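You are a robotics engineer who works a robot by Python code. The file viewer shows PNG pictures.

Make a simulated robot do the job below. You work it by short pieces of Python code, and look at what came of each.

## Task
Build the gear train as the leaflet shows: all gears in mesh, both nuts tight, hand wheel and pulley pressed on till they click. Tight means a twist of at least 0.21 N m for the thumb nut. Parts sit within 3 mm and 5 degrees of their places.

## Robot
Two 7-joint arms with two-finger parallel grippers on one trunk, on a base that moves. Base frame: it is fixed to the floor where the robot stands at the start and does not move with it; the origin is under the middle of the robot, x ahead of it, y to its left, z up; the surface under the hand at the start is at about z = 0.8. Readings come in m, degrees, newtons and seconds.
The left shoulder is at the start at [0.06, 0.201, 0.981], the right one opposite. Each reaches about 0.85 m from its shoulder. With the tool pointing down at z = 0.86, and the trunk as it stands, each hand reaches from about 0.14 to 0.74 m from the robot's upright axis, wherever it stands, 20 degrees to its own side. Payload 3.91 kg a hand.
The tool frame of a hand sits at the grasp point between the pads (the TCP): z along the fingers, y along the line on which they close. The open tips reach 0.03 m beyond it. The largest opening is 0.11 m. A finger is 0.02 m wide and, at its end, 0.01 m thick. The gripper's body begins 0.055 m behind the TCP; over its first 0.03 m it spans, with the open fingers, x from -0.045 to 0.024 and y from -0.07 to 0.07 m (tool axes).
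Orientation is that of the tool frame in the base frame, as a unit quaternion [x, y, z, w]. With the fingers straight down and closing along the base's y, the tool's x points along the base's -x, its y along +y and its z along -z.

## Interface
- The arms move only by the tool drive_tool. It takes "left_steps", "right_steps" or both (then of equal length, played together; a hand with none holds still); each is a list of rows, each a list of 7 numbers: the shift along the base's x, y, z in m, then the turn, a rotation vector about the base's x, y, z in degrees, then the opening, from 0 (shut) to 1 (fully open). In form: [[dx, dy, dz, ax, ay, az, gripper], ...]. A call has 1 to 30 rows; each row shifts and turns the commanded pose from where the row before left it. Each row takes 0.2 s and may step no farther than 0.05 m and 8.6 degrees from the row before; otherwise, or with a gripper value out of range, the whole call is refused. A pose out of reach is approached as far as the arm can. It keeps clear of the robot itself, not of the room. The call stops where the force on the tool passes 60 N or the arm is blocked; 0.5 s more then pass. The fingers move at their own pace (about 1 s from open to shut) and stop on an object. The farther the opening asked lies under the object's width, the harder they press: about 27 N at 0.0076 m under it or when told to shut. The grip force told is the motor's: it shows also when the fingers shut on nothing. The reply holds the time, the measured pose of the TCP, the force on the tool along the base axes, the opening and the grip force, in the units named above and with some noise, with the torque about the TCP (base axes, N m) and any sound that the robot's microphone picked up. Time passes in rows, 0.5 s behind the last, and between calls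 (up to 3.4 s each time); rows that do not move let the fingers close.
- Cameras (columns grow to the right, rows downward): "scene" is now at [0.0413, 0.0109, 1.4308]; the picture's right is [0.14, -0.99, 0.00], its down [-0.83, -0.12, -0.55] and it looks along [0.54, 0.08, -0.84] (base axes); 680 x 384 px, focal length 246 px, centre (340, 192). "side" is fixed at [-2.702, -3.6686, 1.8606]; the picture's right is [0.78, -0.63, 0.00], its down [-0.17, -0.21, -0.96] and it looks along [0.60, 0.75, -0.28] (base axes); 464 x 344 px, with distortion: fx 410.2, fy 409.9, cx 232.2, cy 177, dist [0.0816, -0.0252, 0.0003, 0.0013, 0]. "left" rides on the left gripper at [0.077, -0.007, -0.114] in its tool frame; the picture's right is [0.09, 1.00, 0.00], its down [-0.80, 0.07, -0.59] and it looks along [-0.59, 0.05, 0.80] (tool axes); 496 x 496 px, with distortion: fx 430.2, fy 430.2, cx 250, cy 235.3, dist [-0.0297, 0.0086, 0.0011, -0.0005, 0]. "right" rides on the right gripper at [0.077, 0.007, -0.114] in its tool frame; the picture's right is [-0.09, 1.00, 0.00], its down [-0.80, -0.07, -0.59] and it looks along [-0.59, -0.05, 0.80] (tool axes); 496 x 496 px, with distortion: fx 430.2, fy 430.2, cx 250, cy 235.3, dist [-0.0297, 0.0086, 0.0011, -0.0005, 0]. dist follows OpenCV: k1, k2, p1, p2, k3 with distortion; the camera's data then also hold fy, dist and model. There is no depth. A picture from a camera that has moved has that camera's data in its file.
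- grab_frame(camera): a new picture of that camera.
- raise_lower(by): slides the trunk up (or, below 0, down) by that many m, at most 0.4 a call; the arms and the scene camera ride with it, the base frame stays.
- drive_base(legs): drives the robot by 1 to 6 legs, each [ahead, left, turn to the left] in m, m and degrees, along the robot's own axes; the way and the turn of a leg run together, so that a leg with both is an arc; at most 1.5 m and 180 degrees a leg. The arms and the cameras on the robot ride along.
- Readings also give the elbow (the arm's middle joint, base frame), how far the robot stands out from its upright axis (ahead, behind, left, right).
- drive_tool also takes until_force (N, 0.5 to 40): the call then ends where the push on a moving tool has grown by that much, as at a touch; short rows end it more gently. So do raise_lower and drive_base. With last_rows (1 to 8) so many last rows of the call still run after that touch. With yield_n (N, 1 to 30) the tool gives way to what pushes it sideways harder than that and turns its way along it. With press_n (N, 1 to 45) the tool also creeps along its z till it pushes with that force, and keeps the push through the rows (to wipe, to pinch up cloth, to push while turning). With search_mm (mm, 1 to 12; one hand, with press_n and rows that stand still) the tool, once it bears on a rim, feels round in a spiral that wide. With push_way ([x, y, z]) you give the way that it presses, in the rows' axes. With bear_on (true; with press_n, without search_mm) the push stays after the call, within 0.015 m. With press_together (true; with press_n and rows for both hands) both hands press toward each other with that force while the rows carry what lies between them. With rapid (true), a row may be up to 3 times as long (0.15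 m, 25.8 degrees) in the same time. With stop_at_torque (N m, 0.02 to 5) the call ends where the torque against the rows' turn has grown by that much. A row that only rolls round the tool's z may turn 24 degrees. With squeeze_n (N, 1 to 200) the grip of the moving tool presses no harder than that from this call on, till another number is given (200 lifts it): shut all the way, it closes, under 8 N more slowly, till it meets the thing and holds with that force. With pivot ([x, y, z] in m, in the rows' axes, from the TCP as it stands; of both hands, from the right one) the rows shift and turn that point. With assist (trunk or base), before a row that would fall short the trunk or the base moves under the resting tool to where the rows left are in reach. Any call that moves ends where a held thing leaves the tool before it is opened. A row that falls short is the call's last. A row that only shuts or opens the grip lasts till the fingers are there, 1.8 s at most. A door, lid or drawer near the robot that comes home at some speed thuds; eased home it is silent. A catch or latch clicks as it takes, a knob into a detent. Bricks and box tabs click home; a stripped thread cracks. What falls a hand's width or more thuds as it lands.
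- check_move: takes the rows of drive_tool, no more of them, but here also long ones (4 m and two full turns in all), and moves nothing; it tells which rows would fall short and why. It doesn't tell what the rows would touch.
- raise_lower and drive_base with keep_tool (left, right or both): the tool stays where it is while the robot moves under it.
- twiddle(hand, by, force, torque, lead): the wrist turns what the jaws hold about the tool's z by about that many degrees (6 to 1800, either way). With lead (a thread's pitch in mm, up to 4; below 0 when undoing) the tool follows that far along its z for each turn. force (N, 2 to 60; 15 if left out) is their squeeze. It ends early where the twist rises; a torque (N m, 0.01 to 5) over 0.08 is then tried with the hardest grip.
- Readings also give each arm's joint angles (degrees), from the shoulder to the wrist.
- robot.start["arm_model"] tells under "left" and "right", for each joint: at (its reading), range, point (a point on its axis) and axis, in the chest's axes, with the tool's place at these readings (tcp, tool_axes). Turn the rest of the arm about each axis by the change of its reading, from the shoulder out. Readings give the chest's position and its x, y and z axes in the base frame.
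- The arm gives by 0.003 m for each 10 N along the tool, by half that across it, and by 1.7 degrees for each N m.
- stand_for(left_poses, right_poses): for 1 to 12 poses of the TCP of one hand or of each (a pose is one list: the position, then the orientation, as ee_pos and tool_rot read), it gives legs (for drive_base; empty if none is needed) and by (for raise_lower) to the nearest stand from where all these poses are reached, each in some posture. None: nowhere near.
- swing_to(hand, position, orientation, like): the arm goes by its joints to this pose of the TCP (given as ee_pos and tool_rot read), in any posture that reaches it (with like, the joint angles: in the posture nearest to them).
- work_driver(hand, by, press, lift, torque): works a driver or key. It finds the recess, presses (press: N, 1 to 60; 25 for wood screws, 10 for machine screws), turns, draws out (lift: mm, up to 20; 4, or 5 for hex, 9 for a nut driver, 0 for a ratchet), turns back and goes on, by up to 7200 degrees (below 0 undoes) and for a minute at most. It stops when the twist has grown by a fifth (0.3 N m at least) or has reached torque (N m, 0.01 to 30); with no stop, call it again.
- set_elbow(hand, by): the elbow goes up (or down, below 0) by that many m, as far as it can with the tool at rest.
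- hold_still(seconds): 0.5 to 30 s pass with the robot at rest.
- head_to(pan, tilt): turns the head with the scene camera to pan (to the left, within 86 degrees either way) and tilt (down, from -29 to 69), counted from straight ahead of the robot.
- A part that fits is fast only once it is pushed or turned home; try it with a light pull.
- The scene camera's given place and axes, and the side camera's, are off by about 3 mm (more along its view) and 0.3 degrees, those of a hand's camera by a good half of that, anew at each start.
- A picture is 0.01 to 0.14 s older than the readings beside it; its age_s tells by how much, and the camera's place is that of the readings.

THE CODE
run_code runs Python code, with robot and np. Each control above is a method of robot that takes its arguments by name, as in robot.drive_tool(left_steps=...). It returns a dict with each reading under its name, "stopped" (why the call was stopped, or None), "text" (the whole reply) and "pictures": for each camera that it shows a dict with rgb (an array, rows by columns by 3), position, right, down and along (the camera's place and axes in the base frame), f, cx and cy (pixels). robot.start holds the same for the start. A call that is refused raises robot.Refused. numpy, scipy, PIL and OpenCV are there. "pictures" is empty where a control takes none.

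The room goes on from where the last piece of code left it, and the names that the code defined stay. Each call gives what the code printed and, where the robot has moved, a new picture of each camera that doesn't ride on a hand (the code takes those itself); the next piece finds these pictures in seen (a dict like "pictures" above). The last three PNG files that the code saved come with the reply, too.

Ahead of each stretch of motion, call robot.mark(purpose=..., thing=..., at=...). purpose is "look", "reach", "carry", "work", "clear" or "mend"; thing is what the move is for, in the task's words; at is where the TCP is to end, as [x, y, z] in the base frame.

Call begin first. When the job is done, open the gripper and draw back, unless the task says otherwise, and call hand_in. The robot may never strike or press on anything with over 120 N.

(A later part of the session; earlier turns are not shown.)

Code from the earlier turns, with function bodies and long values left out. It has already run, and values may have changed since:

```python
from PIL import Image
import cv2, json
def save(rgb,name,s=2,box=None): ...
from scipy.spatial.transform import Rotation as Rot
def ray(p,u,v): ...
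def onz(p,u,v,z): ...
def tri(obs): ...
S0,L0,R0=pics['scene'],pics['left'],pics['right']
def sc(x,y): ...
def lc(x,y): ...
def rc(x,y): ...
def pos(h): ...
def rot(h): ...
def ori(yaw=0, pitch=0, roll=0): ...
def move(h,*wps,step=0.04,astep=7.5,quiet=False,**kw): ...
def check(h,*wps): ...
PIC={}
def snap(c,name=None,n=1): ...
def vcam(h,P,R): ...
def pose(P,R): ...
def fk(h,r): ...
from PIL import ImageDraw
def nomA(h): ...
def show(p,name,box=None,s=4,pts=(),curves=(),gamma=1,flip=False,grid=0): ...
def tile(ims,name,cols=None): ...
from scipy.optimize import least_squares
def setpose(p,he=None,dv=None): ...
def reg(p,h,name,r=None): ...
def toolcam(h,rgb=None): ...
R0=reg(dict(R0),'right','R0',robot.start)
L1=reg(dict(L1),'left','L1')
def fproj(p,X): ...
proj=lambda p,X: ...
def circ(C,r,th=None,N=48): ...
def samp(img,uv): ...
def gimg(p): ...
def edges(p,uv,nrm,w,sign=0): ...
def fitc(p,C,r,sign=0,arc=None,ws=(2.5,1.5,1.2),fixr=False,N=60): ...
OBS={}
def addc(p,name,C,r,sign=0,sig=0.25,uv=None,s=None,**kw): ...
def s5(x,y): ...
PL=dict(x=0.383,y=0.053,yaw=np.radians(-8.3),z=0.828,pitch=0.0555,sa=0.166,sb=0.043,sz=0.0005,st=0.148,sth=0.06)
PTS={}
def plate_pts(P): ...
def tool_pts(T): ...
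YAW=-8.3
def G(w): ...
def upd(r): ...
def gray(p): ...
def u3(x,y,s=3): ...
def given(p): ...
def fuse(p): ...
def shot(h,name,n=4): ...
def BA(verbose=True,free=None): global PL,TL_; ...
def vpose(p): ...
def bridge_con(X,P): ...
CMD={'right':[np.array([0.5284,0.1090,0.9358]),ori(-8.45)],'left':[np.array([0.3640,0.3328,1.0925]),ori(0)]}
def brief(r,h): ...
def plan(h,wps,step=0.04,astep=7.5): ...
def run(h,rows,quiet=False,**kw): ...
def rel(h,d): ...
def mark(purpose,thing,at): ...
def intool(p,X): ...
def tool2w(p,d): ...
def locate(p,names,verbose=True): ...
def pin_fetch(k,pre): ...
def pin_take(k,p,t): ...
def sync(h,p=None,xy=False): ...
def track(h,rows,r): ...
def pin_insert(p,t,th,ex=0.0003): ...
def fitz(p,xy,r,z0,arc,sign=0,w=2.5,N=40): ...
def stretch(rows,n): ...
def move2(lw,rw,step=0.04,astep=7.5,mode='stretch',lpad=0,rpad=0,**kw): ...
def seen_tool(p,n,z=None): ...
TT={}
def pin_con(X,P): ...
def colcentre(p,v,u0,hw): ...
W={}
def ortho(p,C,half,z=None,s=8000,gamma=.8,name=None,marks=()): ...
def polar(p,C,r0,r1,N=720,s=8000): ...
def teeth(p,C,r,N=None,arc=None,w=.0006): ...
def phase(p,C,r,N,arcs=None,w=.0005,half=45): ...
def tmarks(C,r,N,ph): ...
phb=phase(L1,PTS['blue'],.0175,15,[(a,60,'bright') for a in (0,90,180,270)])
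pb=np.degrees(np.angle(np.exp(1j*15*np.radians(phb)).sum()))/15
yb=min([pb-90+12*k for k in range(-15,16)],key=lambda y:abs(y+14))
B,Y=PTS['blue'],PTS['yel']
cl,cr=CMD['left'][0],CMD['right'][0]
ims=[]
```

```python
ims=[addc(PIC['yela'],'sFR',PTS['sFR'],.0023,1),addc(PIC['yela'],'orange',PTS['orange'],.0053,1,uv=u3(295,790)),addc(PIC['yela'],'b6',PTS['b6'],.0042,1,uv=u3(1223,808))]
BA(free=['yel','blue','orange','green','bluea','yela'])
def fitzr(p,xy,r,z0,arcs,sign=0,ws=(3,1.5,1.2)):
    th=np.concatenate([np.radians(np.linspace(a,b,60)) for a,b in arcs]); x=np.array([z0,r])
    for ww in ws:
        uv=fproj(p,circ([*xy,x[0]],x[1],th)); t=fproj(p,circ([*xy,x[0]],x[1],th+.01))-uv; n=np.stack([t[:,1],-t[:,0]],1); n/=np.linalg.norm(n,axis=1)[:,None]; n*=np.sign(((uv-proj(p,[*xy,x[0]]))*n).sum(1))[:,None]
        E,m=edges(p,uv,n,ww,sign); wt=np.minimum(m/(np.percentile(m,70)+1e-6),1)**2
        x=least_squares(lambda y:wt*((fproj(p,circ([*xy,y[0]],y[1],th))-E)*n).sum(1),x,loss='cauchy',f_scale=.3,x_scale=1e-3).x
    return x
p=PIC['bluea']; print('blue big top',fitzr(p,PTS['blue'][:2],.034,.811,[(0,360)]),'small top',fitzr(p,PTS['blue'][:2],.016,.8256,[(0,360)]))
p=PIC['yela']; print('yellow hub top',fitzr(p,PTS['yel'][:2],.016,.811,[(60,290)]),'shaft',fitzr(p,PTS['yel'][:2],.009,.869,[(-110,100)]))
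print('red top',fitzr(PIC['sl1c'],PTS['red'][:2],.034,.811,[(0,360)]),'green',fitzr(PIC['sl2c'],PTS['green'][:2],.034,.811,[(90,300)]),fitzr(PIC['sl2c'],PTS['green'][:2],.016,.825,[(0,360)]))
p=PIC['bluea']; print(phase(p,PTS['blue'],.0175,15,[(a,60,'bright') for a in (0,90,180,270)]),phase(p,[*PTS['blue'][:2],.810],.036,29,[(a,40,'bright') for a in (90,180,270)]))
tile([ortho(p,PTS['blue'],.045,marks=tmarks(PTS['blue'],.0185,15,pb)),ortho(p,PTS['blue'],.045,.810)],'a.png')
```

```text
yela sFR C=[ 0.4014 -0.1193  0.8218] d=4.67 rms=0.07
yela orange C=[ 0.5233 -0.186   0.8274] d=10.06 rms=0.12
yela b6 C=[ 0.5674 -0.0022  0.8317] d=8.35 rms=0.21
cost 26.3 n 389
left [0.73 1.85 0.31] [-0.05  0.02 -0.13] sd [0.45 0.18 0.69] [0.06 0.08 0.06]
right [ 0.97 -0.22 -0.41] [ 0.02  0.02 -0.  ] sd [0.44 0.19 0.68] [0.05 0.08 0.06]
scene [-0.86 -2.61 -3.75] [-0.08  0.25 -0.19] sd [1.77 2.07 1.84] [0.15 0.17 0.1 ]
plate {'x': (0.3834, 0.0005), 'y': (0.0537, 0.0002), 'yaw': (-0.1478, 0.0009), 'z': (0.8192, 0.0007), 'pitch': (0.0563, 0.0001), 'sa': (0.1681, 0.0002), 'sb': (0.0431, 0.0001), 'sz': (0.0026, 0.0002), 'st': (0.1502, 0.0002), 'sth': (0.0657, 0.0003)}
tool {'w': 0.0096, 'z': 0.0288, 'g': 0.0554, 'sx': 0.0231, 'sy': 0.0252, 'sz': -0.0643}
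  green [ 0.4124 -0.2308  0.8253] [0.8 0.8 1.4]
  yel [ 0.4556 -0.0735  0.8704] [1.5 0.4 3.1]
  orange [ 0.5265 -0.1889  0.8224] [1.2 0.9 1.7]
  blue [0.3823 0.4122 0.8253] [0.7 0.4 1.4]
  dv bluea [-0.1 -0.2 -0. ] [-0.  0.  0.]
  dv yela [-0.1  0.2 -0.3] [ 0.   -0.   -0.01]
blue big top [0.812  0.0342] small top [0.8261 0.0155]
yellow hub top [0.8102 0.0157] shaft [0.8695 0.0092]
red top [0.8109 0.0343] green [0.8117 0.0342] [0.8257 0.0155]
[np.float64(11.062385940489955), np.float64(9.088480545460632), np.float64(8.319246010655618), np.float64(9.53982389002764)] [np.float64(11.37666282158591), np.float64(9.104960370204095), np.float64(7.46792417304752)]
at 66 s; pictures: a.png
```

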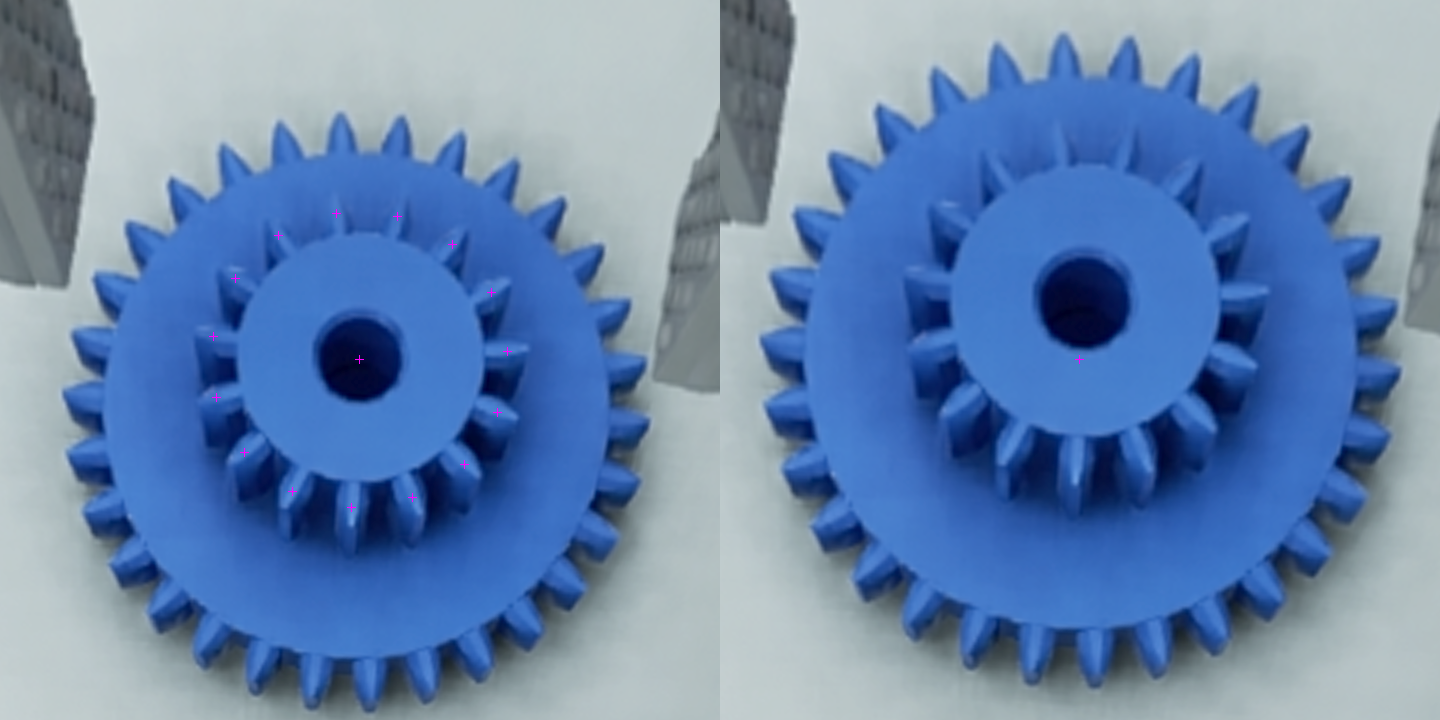

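```python
W={}
for hh,n,tz in (('left','blue',0.0168),('right','yel',0.004)):
    p=PIC[n+'a']; d=tool2w(p,intool(p,PTS[n])-[0,0,tz]); W[hh]=[(rel(hh,[d[0],d[1],-0.015]),None,None),(rel(hh,d+[0,0,.006]),None,None,.02),(rel(hh,d),None,None)]
move2(W['left'],W['right'])
r=move2([(None,None,0)],[(None,None,0)])
ims=[]
for hh,n in (('left','blue'),('right','yel')):
    p=shot(hh,n+'b'); ims.append(addc(p,n,PTS[n],.0053,1,ws=(4,2,1.2))); TT[hh]=seen_tool(p,n); print(TT[hh]); del OBS[(n+'b',n)]
tile([show(PIC[n],None,(130,30,370,290),3.3) for n in ('blueb','yelb')],'a.png')
assert 0.015<r['right_finger_gap']<0.02
h='right'; Q=PTS['q1']; zh=0.869+0.008+0.0705+TT[h][2]
mark('carry','yellow pinion',[Q[0],Q[1],0.894])
c=CMD[h][0]
move(h,(rel(h,[0,0,0.035]),None,None,.02),([c[0]-.005,c[1]+.025,zh+.01],None,None),([Q[0]+.015,Q[1]-.03,zh+.018],None,None),([Q[0],Q[1],zh+.012],None,None),([Q[0],Q[1],zh],None,None,.006))
p=shot(h,'yelc'); show(p,'b.png',s=3,grid=20,gamma=.7,pts=fproj(p,np.array([PTS[k] for k in ('stL','sFL','sNL','q1','q2','q3','h1')])))
```

```text
t=66.6 left p=[0.3815 0.4131 0.841 ] -cmd=[-0.2  0.6  0.2] ypr=[-8.8  0.   0. ] F=[0.8, -0.4, 2.0] M=[-0.02, -0.02, 0.0] gap=0.0616 gf=0.1 stop=None
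t=66.6 right p=[ 0.4555 -0.0735  0.8741] -cmd=[-0.4  0.  -0.9] ypr=[-8.4  0.1 -0.2] F=[0.3, 0.2, 0.4] M=[0.01, 0.0, -0.02] gap=0.0398 gf=0.1 stop=None
t=68.0 left p=[0.3814 0.4127 0.8411] -cmd=[-0.3  0.2  0.3] ypr=[-8.8 -0.  -0.1] F=[0.13, -0.33, 3.25] M=[-0.07, -0.03, -0.03] gap=0.0408 gf=26.4 stop=None
t=68.0 right p=[ 0.4554 -0.0732  0.8746] -cmd=[-0.5  0.3 -0.4] ypr=[-8.4  0.1 -0.2] F=[0.09, -0.22, 0.38] M=[0.02, 0.01, 0.02] gap=0.017 gf=27.1 stop=None
blueb blue C=[0.3824 0.4127 0.8253] d=10.40 rms=0.15
[-0.0002 -0.0002  0.0167]
yelb yel C=[ 0.4562 -0.0731  0.8704] d=11.04 rms=0.27
[-0.001   0.0002  0.0038]
t=70.9 right p=[0.3954 0.1363 0.9497] -cmd=[-0.5 -0.9 -1.6] ypr=[-8.4 -0.2  0. ] F=[0.2, 0.6, -0.2] M=[0.0, 0.02, 0.01] gap=0.017 gf=26.9 stop=None
at 71 s; pictures: scene, side, a.png, b.png
```

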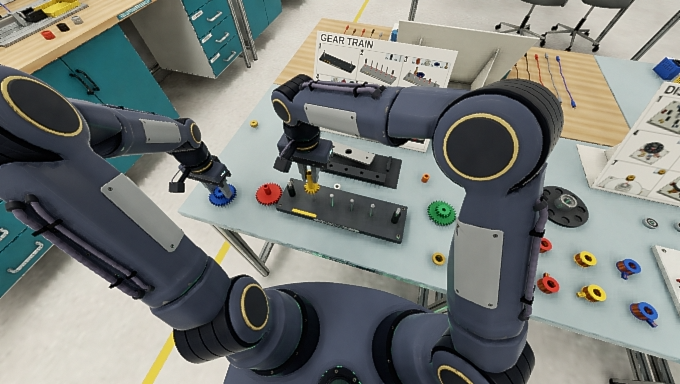

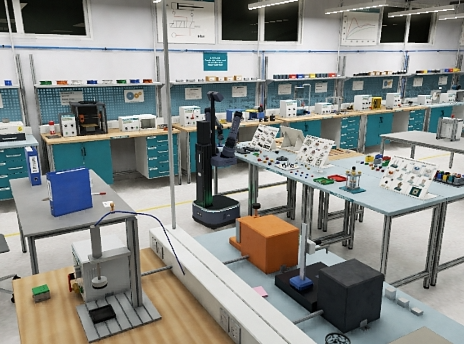

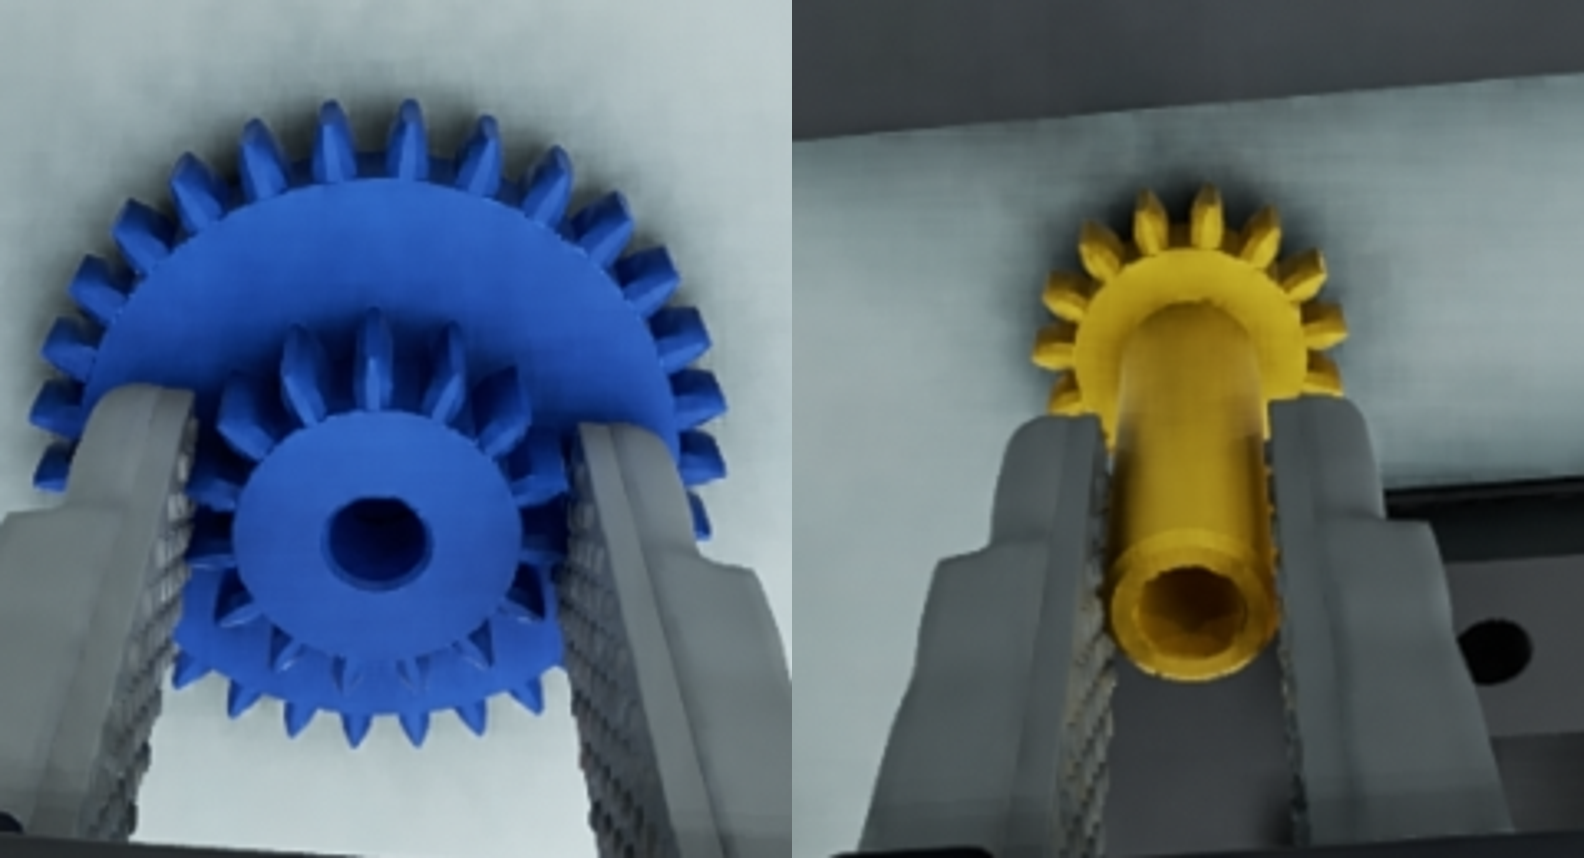

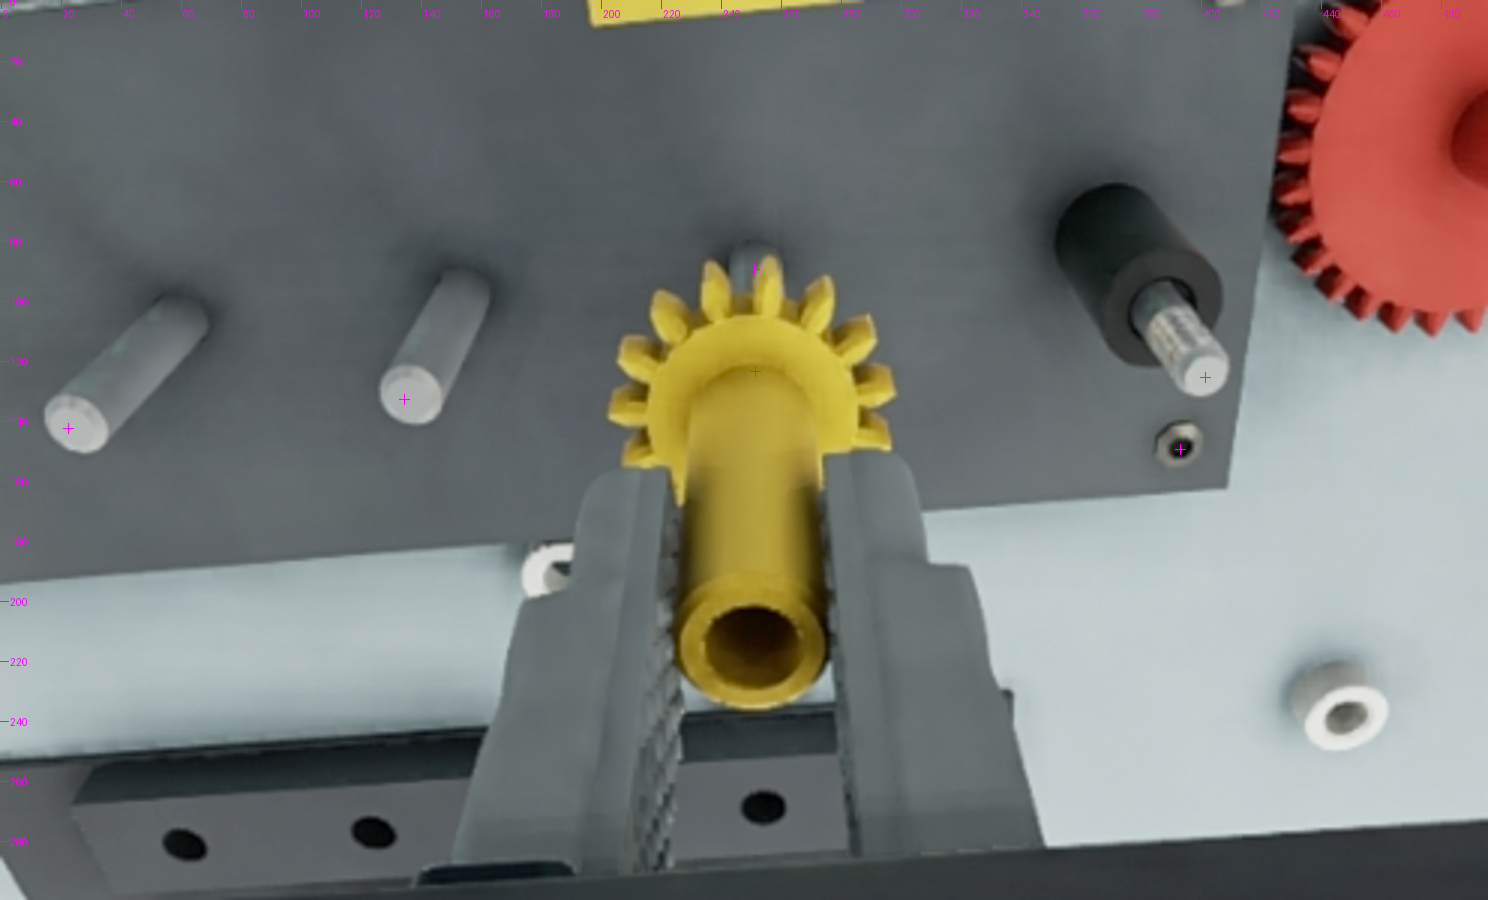

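```python
def away(p,C): v=np.array(C)-p['position']; return np.degrees(np.arctan2(v[1],v[0]))
def addq(p,n,r=.005,dz=.0014,ws=(4,2,1.2),sig=.35,uv=None,half=110):
    X=PTS[n]; a=away(p,X); im=addc(p,n,X-[0,0,dz],r,-1,arc=(a-half,a+half),ws=ws,uv=uv,sig=sig)
    C=onz(p,*OBS[(p['name'],n)][:2],X[2]-dz); OBS[(p['name'],n)]=(*proj(p,C+[0,0,dz]),sig); return im
p=PIC['yelc']
ims=[addq(p,'q2'),addq(p,'q3'),addq(p,'stL',.004,.0012),addc(p,'sFL',PTS['sFL'],.0023,1),addc(p,'w1',PTS['w1'],.0053,1,uv=u3(1346,717))]
tile(ims,'a.png')
locate(p,['q2','q3','stL','sFL'])
print('q1 in tool',intool(p,PTS['q1']),'h1',intool(p,PTS['h1']))
q=toolcam('right',p['rgb']); zt=TT['right'][2]+(0.8704-0.8112)
print(fitc(q,[-.001,0,zt],.0156,0,arc=(-110,110),N=150)[:3])
pb_=PIC['yelb']; q=toolcam('right',pb_['rgb']); print(fitc(q,[-.001,0,zt],.0156,0,arc=(-110,110),N=150)[:3])
```

```text
yelc q2 C=[0.3874 0.0822 0.8676] d=10.11 rms=0.10
yelc q3 C=[0.379  0.0269 0.8678] d=10.15 rms=0.10
yelc stL C=[0.405  0.2021 0.8838] d=7.79 rms=0.24
yelc sFL C=[0.4503 0.2137 0.8218] d=4.47 rms=0.09
yelc w1 C=[0.5399 0.2539 0.8102] d=10.10 rms=0.10
loc yelc dv [-0.1 -0.3  1. ] [ 0.01  0.01 -0.04] res [[-0.5, -0.1], [0.1, -0.0], [0.3, 0.2], [-0.0, -0.0]] true-cmd [-0.3 -1.  -0.9]
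q1 in tool [0.     0.0009 0.0812] h1 [0.0002 0.0008 0.1313]
(array([-0.001 ,  0.0005,  0.063 ]), np.float64(0.015436661832838624), 0.2887191508639748)
(array([-0.001 ,  0.0005,  0.063 ]), np.float64(0.015436661832838624), 0.2887191508639748)
at 71 s; pictures: a.png
```

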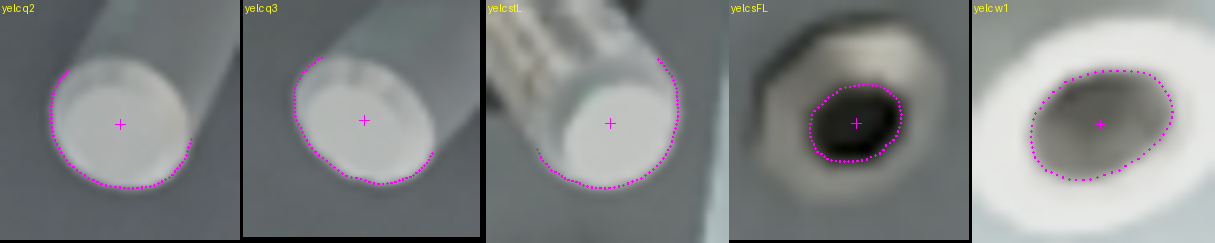

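```python
def toolcam(h,rgb=None):
    q={k:v for k,v in (L0 if h=='left' else R0).items() if k!='g'}; q.update(hand=h,tp=np.zeros(3),tR=Rot.identity(),dv=np.zeros(6),rgb=rgb,name='tool'); return setpose(q)
ims=[]
for v in ('yelb','yelc'):
    q=toolcam('right',PIC[v]['rgb']); C,r_,e,E=fitc(q,[-.001,0,zt],.0156,0,arc=(-110,110),N=150); print(C,r_,e)
    ims.append(show(q,None,(195,75,305,165),7,curves=[fproj(q,circ(C,r_,N=80))]))
tile(ims,'a.png')
```

```text
[-0.0003 -0.      0.063 ] 0.015591162833807173 0.16796176389892614
[-0.0003  0.      0.063 ] 0.01560955589862825 0.21185386938642012
at 71 s; pictures: a.png
```

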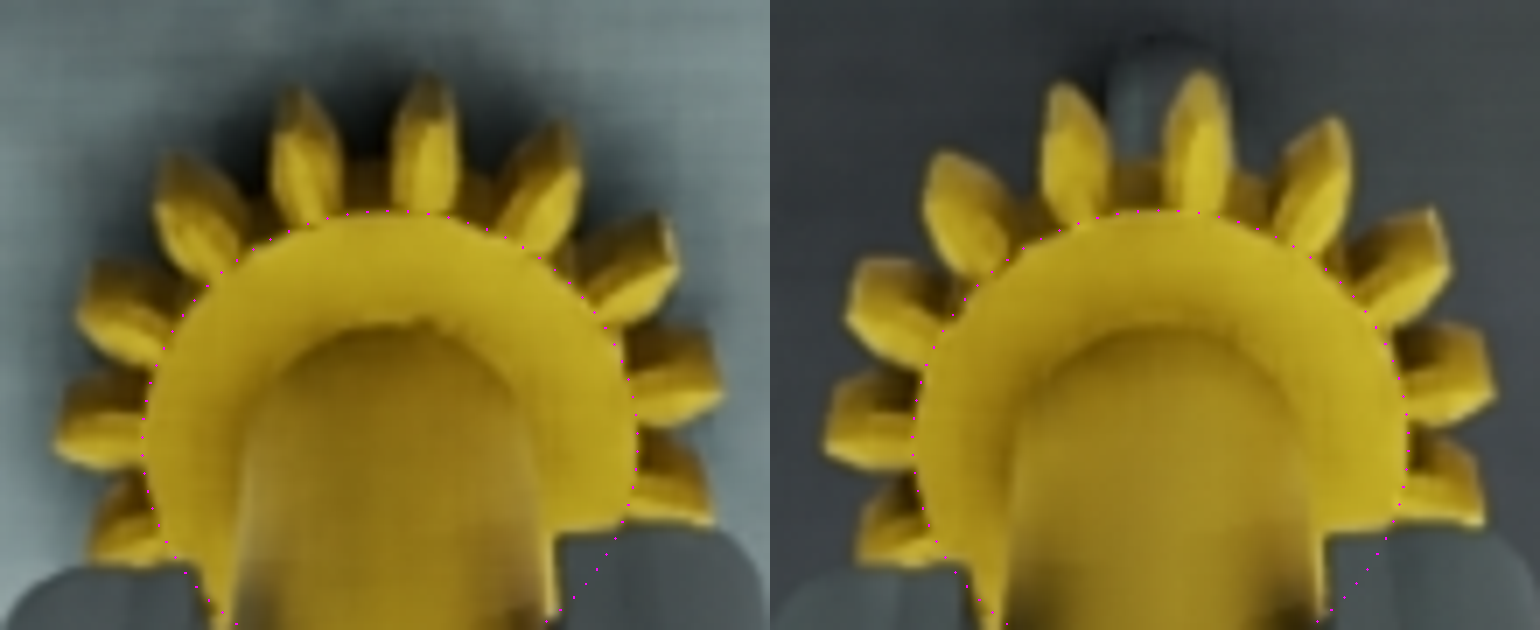

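```python
def slide(h,p,c,gap,depth,uf=8,extra=.006,Rn=None,slow=.005):
    d=tool2w(p,[c[0],c[1],0])
    w=[(rel(h,d+[0,0,-(gap-.003)]),Rn,None,.004),(rel(h,d+[0,0,-gap-.005]),None,None,.0028)]
    if depth>0.005+slow+.003: w.append((rel(h,d+[0,0,-gap-depth+slow]),None,None,.005))
    w.append((rel(h,d+[0,0,-gap-depth-extra]),None,None,.0028))
    z0=CMD[h][0][2]; r=move(h,*w,until_force=uf); print('travel',round(z0-CMD[h][0][2],4),'expected',round(gap+depth,4)); return r
r=slide('right',PIC['yelc'],(0.0003,0.0009),0.007,0.050)
p=shot('right','yeld'); show(p,'a.png',s=3,grid=20,gamma=.7)
```

```text
t=74.9 right p=[0.3953 0.1377 0.8944] -cmd=[-0.4 -0.4  0. ] ypr=[-8.3 -0.2 -0.1] F=[0.0, -0.2, -1.0] M=[-0.01, -0.01, -0.02] gap=0.017 gf=26.9 stop=stopped in row 17 (right hand): the force on the tool changed by as much as was asked; the commanded pose now lies on the row's line, as far along as the tool got
   > stopped in row 17 (right hand): the force on the tool changed by as much as was asked; the commanded pose now lies on the row's line, as far along as the tool got
travel 0.0569 expected 0.057
at 75 s; pictures: scene, side, a.png
```

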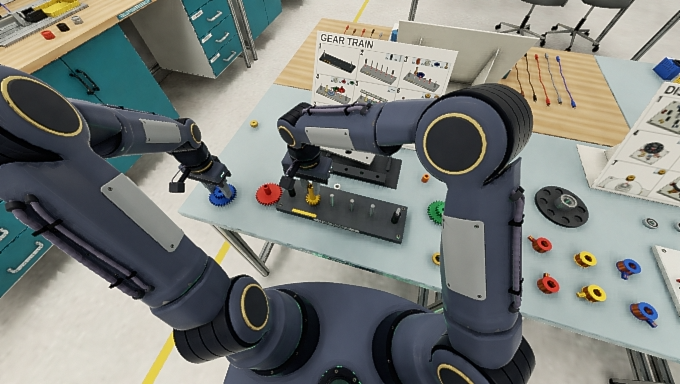

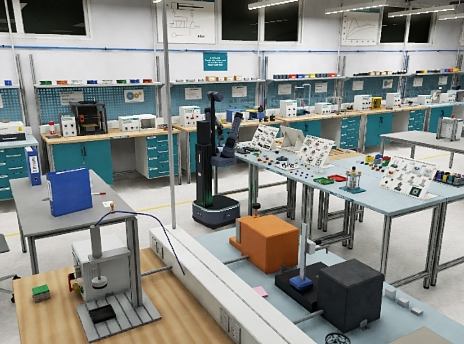

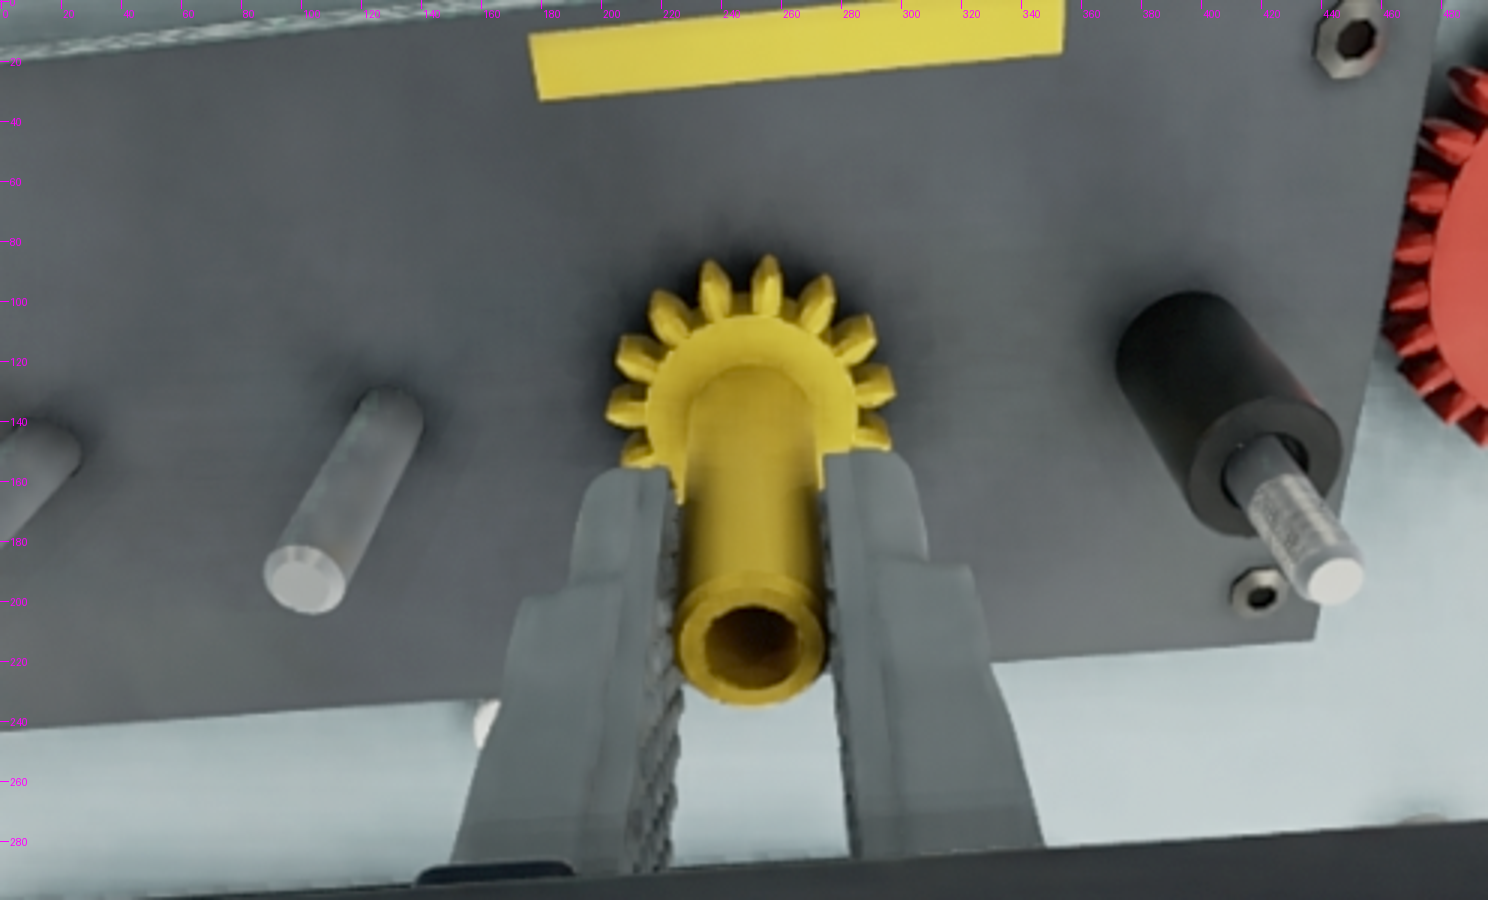

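```python
p=PIC['yeld']; ims=[addq(p,'q2'),addq(p,'stL',.004,.0012),addc(p,'sFL',PTS['sFL'],.0023,1),addc(p,'sNL',PTS['sNL'],.0023,1)]; locate(p,['q2','stL','sFL','sNL'])
ZP=PL['z']; Cy=np.array([*PTS['h1'][:2],ZP+.0112]); phy=phase(p,Cy,.0175,15,[(a,50,'bright') for a in (130,172,215)]); print('yellow phase',phy)
h='right'; X=PTS['w2']; c=CMD[h][0]
mark('clear','yellow pinion',rel(h,[0,0,0.04]))
move(h,(None,None,G(.036)),quiet=True)
mark('reach','white spacer',[X[0],X[1],0.8315])
move(h,([c[0],c[1],0.927],None,None,.02),([c[0]+.025,c[1]-.02,0.935],None,None),([X[0]-.005,X[1]+.005,0.905],ori(YAW),None),([X[0],X[1],0.872],None,None),([X[0],X[1],0.86],None,None,.01))
p=shot(h,'w2a'); im=addc(p,'w2',X,.0053,1,ws=(5,2,1.2)); print(seen_tool(p,'w2'))
C=onz(p,*OBS[('w2a','w2')][:2],X[2]); Co,ro,_,_=fitc(p,C,.009,-1,arc=(-110,100)); print('outer',Co,ro,'bottom z',fitz(p,Co[:2],ro,0.80,(130,215),0))
show(p,'a.png',s=3,grid=20,curves=[fproj(p,circ([*Co[:2],0.8],ro))])
```

```text
yeld q2 C=[0.3877 0.0805 0.8676] d=10.19 rms=0.08
yeld stL C=[0.4048 0.2019 0.8838] d=9.30 rms=0.17
yeld sFL C=[0.4509 0.2131 0.8218] d=4.48 rms=0.13
yeld sNL C=[0.3654 0.2258 0.8218] d=4.83 rms=0.13
loc yeld dv [ 0.2  0.4 -0.3] [ 0.1   0.06 -0.04] res [[0.1, -0.4], [-0.2, 1.6], [0.1, -0.3], [0.0, -0.0]] true-cmd [-0.4 -0.4 -0.6]
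yellow phase [np.float64(15.100248605560024), np.float64(13.723381645640229), np.float64(13.033227630787454)]
t=78.2 right p=[0.4565 0.0772 0.8597] -cmd=[-1.5 -1.  -0.3] ypr=[-8.3 -0.2 -0.1] F=[-0.2, 0.5, -0.8] M=[0.02, 0.0, -0.03] gap=0.036 gf=0.0 stop=None
w2a w2 C=[0.4576 0.0774 0.8102] d=10.42 rms=0.06
[-0.0014  0.0005  0.0494]
outer [0.4578 0.0773 0.8102] 0.009975784883426365 bottom z 0.7987883170795432
at 78 s; pictures: scene, side, a.png
```

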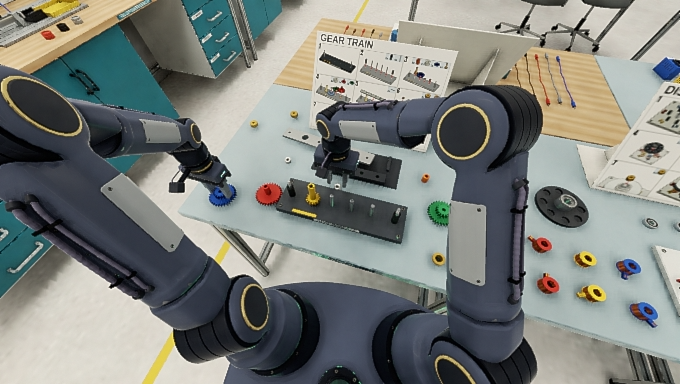

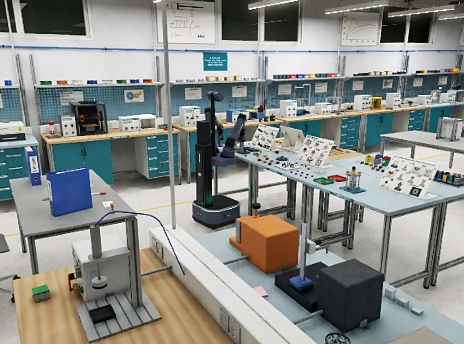

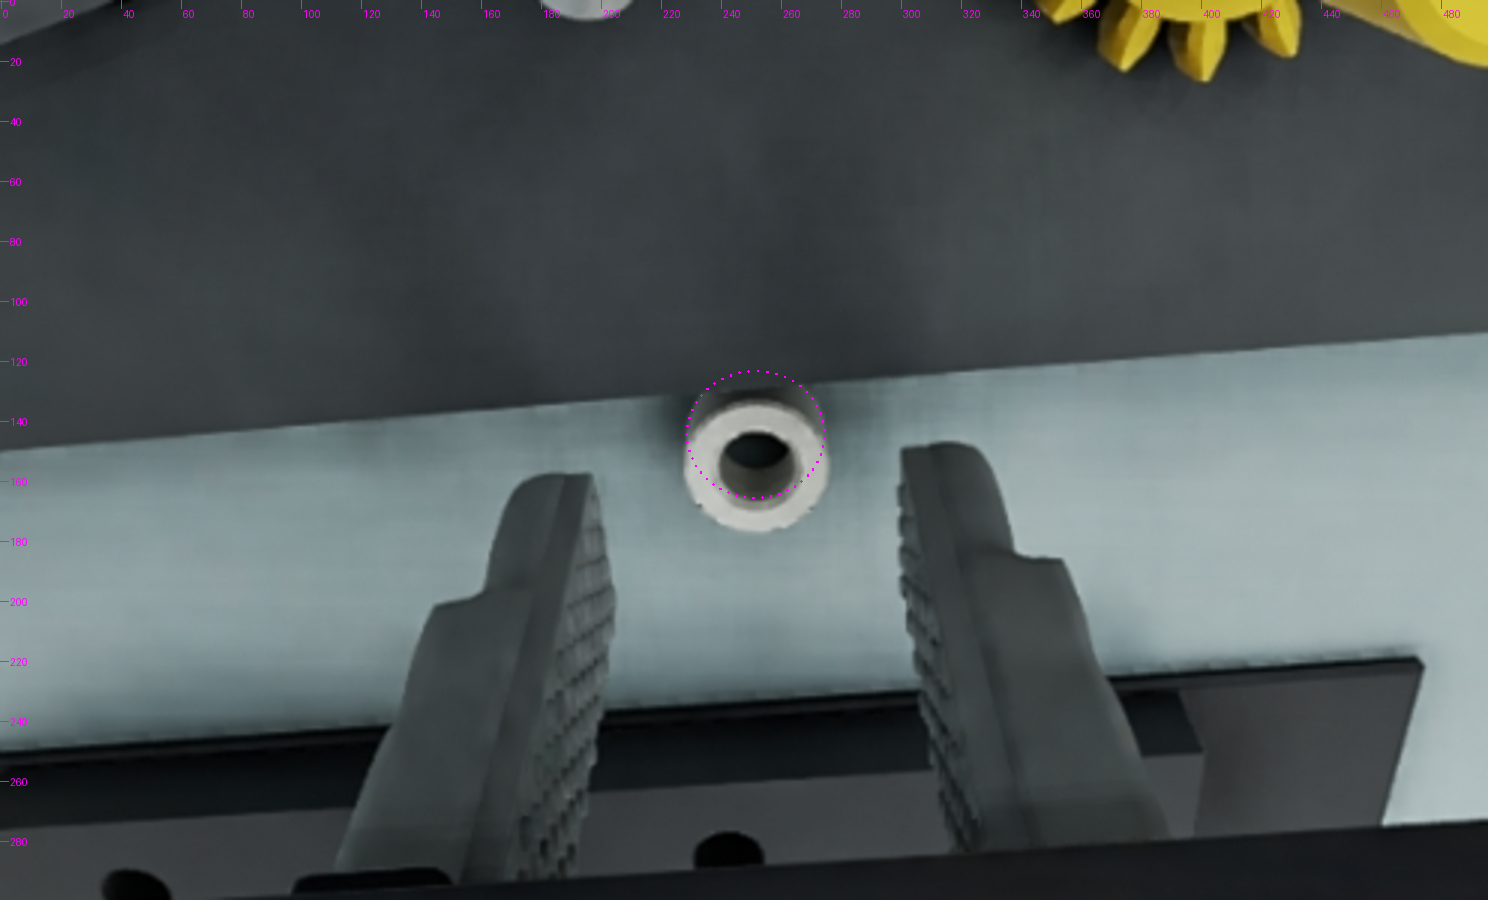

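```python
def take(h,p,t,tz,lo,hi,last=.005):
    d=tool2w(p,np.array(t)-[0,0,tz]); k=min(0.012,-d[2]/2)
    move(h,(rel(h,[d[0],d[1],-k]),None,None),(rel(h,d+[0,0,last]),None,None,.018),(rel(h,d),None,None))
    r=move(h,(None,None,0)); assert lo<r[h+'_finger_gap']<hi; return r
def carry(h,T,zt,R=None,lift=.03,zmin=None):
    """to hover point T by way of height zt"""
    c=CMD[h][0].copy(); T=np.array(T); u=(T-c)*[1,1,0]; L=np.linalg.norm(u); u/=L; a=min(.02,L/4)
    z1=max(c[2]+lift,zt-.02)
    w=[(rel(h,[0,0,.012]),None,None),([c[0],c[1],z1],None,None,.03),([*(c+a*u)[:2],max(zt,z1)],None,None),([*(T-a*u)[:2],max(zt,T[2]+.018)],R,None),([T[0],T[1],T[2]+.012],None,None),(T,None,None,.006)]
    return w
def inhand(h,p,t,r,sign=1,**kw):
    q=toolcam(h,p['rgb']); C,r_,e,E=fitc(q,t,r,sign,**kw); print('in hand',C,round(2000*r_,2),round(e,2)); c=proj(q,C); m=np.abs(fproj(q,circ(C,r_))-c).max()*1.5+4
    return C,show(q,None,(c[0]-m,c[1]-m,c[0]+m,c[1]+m),120/m,[c],[E],gamma=.7)
take(h,p,seen_tool(p,'w2'),0.0212,.017,.021)
Q=PTS['q3']; zh=0.8692+0.008+0.011+0.0212
mark('carry','white spacer',[Q[0],Q[1],0.851])
move(h,*carry(h,[Q[0],Q[1],zh],zh+.015))
p=shot(h,'w2c'); C,im=inhand(h,p,[0,0,.0212],.0053,ws=(4,2,1.2))
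ims=[im,addq(p,'q2'),addq(p,'q4')]; locate(p,['q2','q4']); print(intool(p,Q)); tile(ims,'a.png')
show(p,'b.png',s=3,grid=20,gamma=.7,pts=fproj(p,np.array([PTS[k] for k in ('q2','q3','q4','h3')])))
```

```text
t=79.2 right p=[0.4589 0.0777 0.8305] -cmd=[-0.7 -0.7 -1.3] ypr=[-8.3 -0.2 -0.1] F=[0.3, 0.1, 1.1] M=[0.01, 0.01, 0.0] gap=0.036 gf=0.0 stop=None
t=80.0 right p=[0.459  0.0773 0.8309] -cmd=[-0.6 -1.1 -0.9] ypr=[-8.3 -0.2 -0.2] F=[-0.13, -0.05, -0.01] M=[0.03, 0.03, -0.04] gap=0.0187 gf=26.9 stop=None
t=82.5 right p=[0.3766 0.0263 0.9088] -cmd=[-2.5  0.2 -0.6] ypr=[-8.5 -0.1 -0.1] F=[0.1, -0.7, -0.5] M=[0.01, 0.01, -0.02] gap=0.0187 gf=26.8 stop=None
in hand [ 0.0012 -0.      0.0212] 10.64 0.19
w2c q2 C=[0.3868 0.0819 0.8676] d=10.14 rms=0.07
w2c q4 C=[ 0.3702 -0.0298  0.8679] d=10.18 rms=0.11
loc w2c dv [ 1.1 -0.3 -0.6] [-0.01 -0.01  0.01] res [[-0.2, -0.0], [0.2, 0.1]] true-cmd [-1.3 -0.8 -2.2]
[-0.0011  0.0011  0.0381]
at 82 s; pictures: scene, side, a.png, b.png
```

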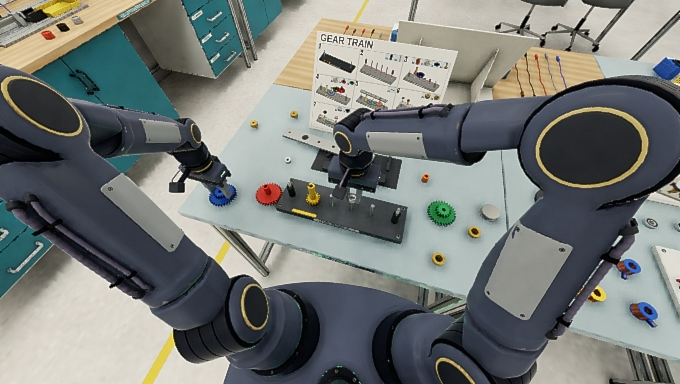

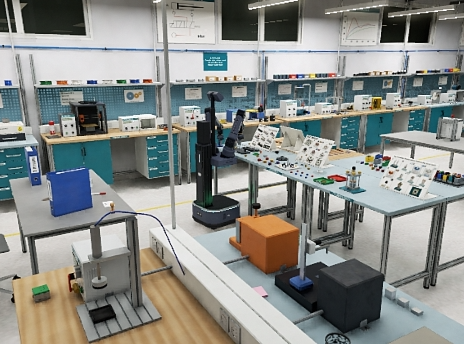

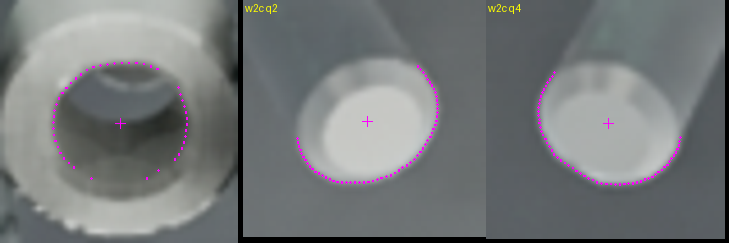

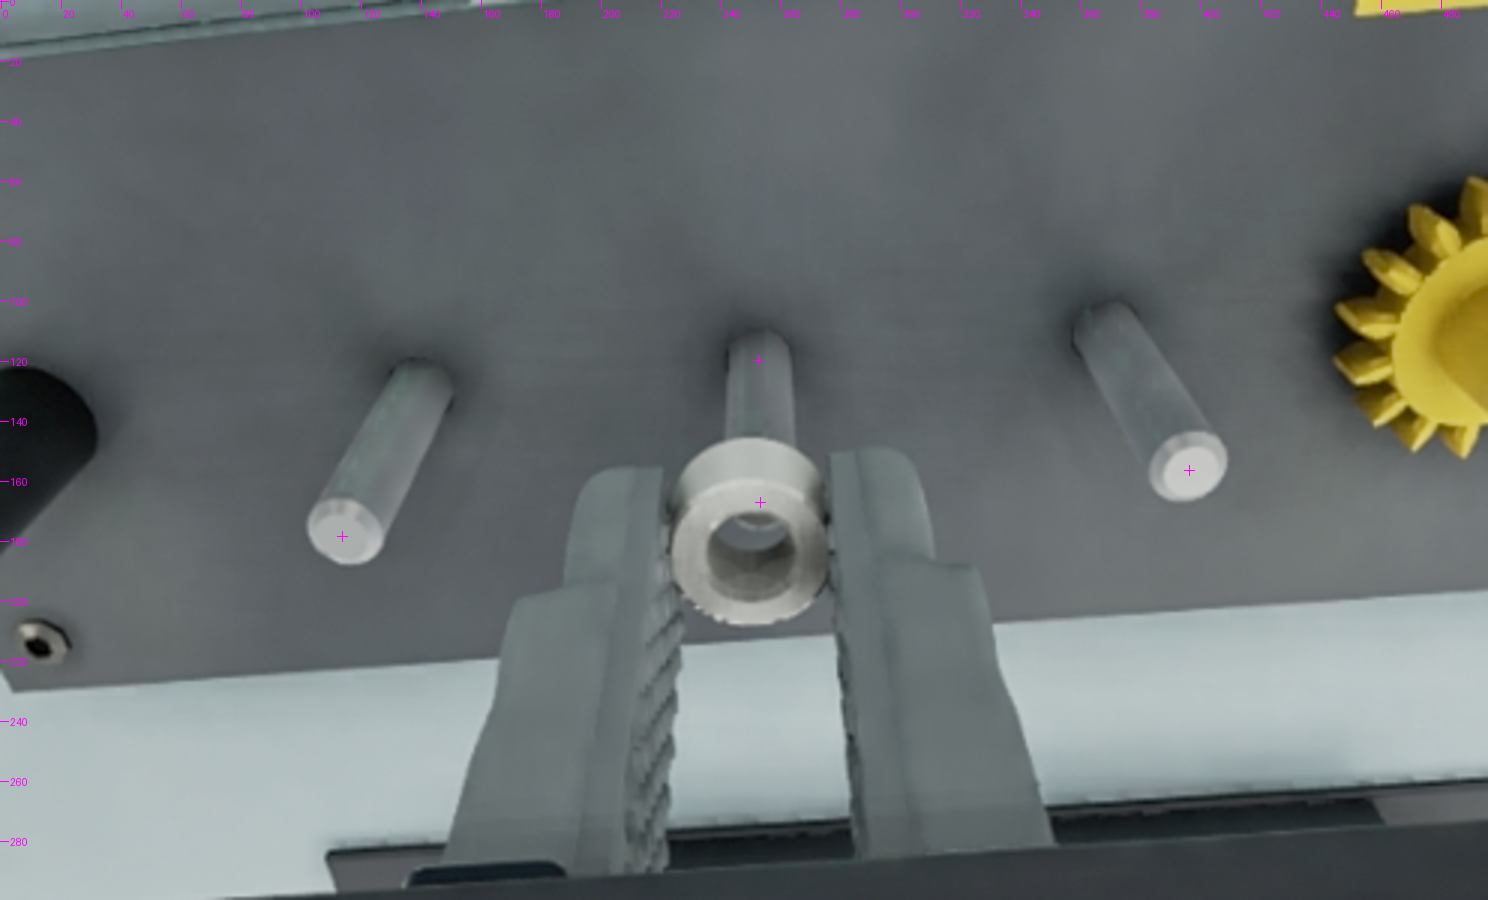

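```python
C,im=inhand(h,p,[0.0005,0,.0207],.0099,0,ws=(3,2,1.2),arc=[(-50,50),(130,230)],fixr=True); im.save('a.png')
t=intool(p,Q); c=(t-C)[:2]; print(c); assert np.linalg.norm(c)<.003
r=slide(h,p,c,t[2]-C[2]-0.011,0.050)
p=shot(h,'w2d'); show(p,'b.png',(130,60,370,290),3)
```

```text
in hand [0.0009 0.0001 0.0207] 19.8 0.23
[-0.0019  0.001 ]
t=86.4 right p=[0.3806 0.0257 0.8503] -cmd=[-0.6 -1.  -0. ] ypr=[-8.4 -0.1 -0.1] F=[-0.1, 0.0, 0.8] M=[-0.02, -0.03, -0.01] gap=0.0187 gf=26.5 stop=stopped in row 16 (right hand): the force on the tool changed by as much as was asked; the commanded pose now lies on the row's line, as far along as the tool got
   > stopped in row 16 (right hand): the force on the tool changed by as much as was asked; the commanded pose now lies on the row's line, as far along as the tool got
travel 0.0591 expected 0.0564
at 86 s; pictures: scene, side, a.png, b.png
```

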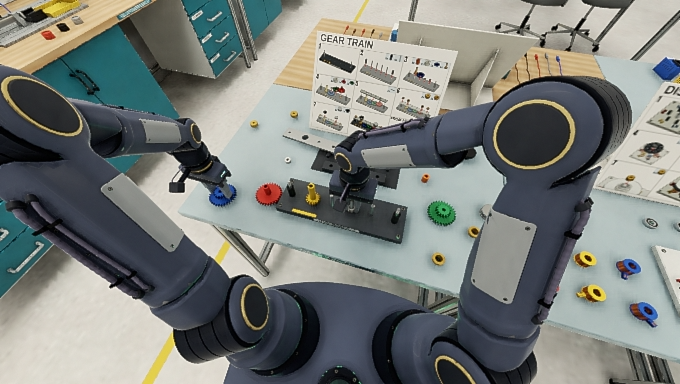

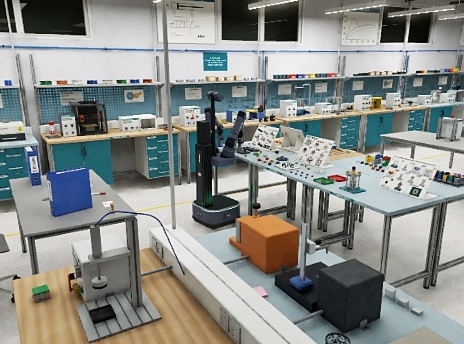

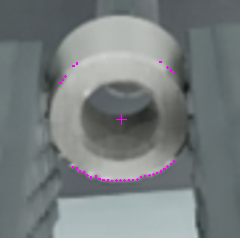

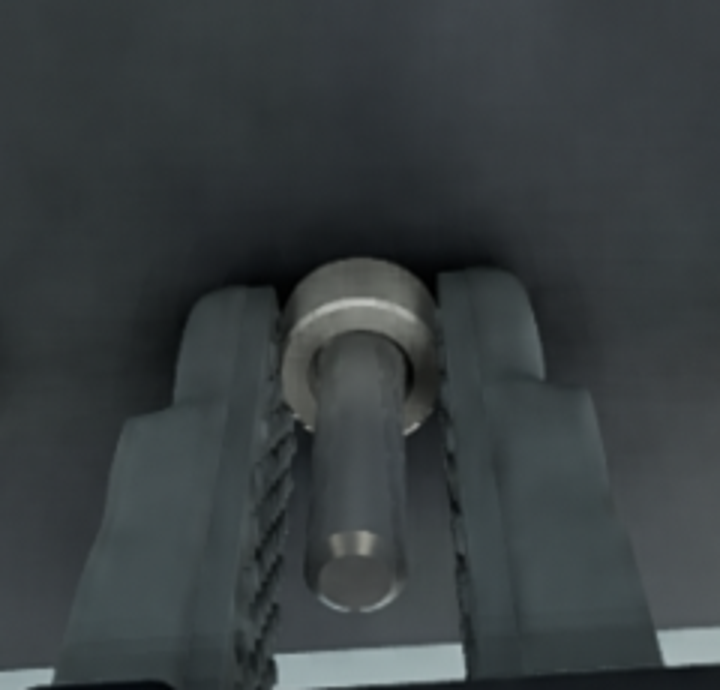

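```python
AL=np.degrees(PL['yaw'])-90
def meshphase(ph1,N1,N2): return (AL+180+((0.5-(ph1-AL)/(360/N1))%1)*360/N2)%(360/N2)
pB=PIC['blueb']; phB=phase(pB,[*PTS['blue'][:2],.8113],.036,29,[(a,40,'bright') for a in (140,171,202)]); print(phB)
want=meshphase(13.8,15,29); dy=min([want-np.mean(phB)+k*360/29 for k in range(-8,8)],key=lambda y:abs(y+30)); print(want,dy)
Rb=Rot.from_euler('z',dy,degrees=True)*CMD['left'][1]
CMD['right'][0]+=[-0.0007,-0.0005,0]
mark('clear','white spacer',rel('right',[0,0,0.05]))
move('right',(None,None,G(.036)),quiet=True)
X=PTS['orange']; c=CMD['right'][0]; Q=PTS['q2']; cl=CMD['left'][0]; zh=0.8692+0.008+0.0255+0.0168
mark('carry','blue gear',[Q[0],Q[1],0.8605])
r=move2([(rel('left',[0,0,.012]),None,None),([cl[0],cl[1]-.005,0.90],None,None,.025),([cl[0],cl[1]-.05,0.945],None,None,.03),([Q[0]+.003,Q[1]+.02,0.948],Rb,None),([Q[0],Q[1],zh+.012],None,None),([Q[0],Q[1],zh],None,None,.006)],
        [([c[0],c[1],0.905],None,None,.02),([c[0]+.02,c[1]-.025,0.93],None,None),([X[0]-.03,X[1]+.04,0.92],ori(YAW),G(.04)),([X[0],X[1],0.885],None,None),([X[0],X[1],0.872],None,None,.008)],mode='pad')
p=shot('left','bluec'); show(p,'b.png',s=3,grid=20,gamma=.7,pts=fproj(p,np.array([PTS[k] for k in ('q2','q3','q4','h3','stR','sFR','sNR','sNL')]+[[*PTS['h1'][:2],.8896]])))
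p=shot('right','oranga'); im=addc(p,'orange',X,.0053,1,ws=(5,2,1.2)); print(seen_tool(p,'orange')); show(p,'a.png',s=2,grid=20)
```

```text
[np.float64(10.15939292657935), np.float64(8.583729105907338), np.float64(7.373890302131841)]
4.842460563086695 -28.690796422016035
t=91.5 left p=[0.3869 0.0797 0.9213] -cmd=[-0.6 -1.7  1.8] ypr=[-37.7  -0.1  -0.3] F=[0.2, 0.3, -0.8] M=[0.01, 0.04, 0.0] gap=0.0408 gf=26.9 stop=None
t=91.5 right p=[ 0.5265 -0.1904  0.8731] -cmd=[-0.  -1.5  1.1] ypr=[-8.4 -0.1 -0.1] F=[-0.9, 0.6, 1.1] M=[0.02, 0.01, 0.02] gap=0.0403 gf=0.1 stop=None
oranga orange C=[ 0.5261 -0.1892  0.8224] d=10.63 rms=0.20
[-0.0002  0.001   0.0505]
at 92 s; pictures: scene, side, b.png, a.png
```

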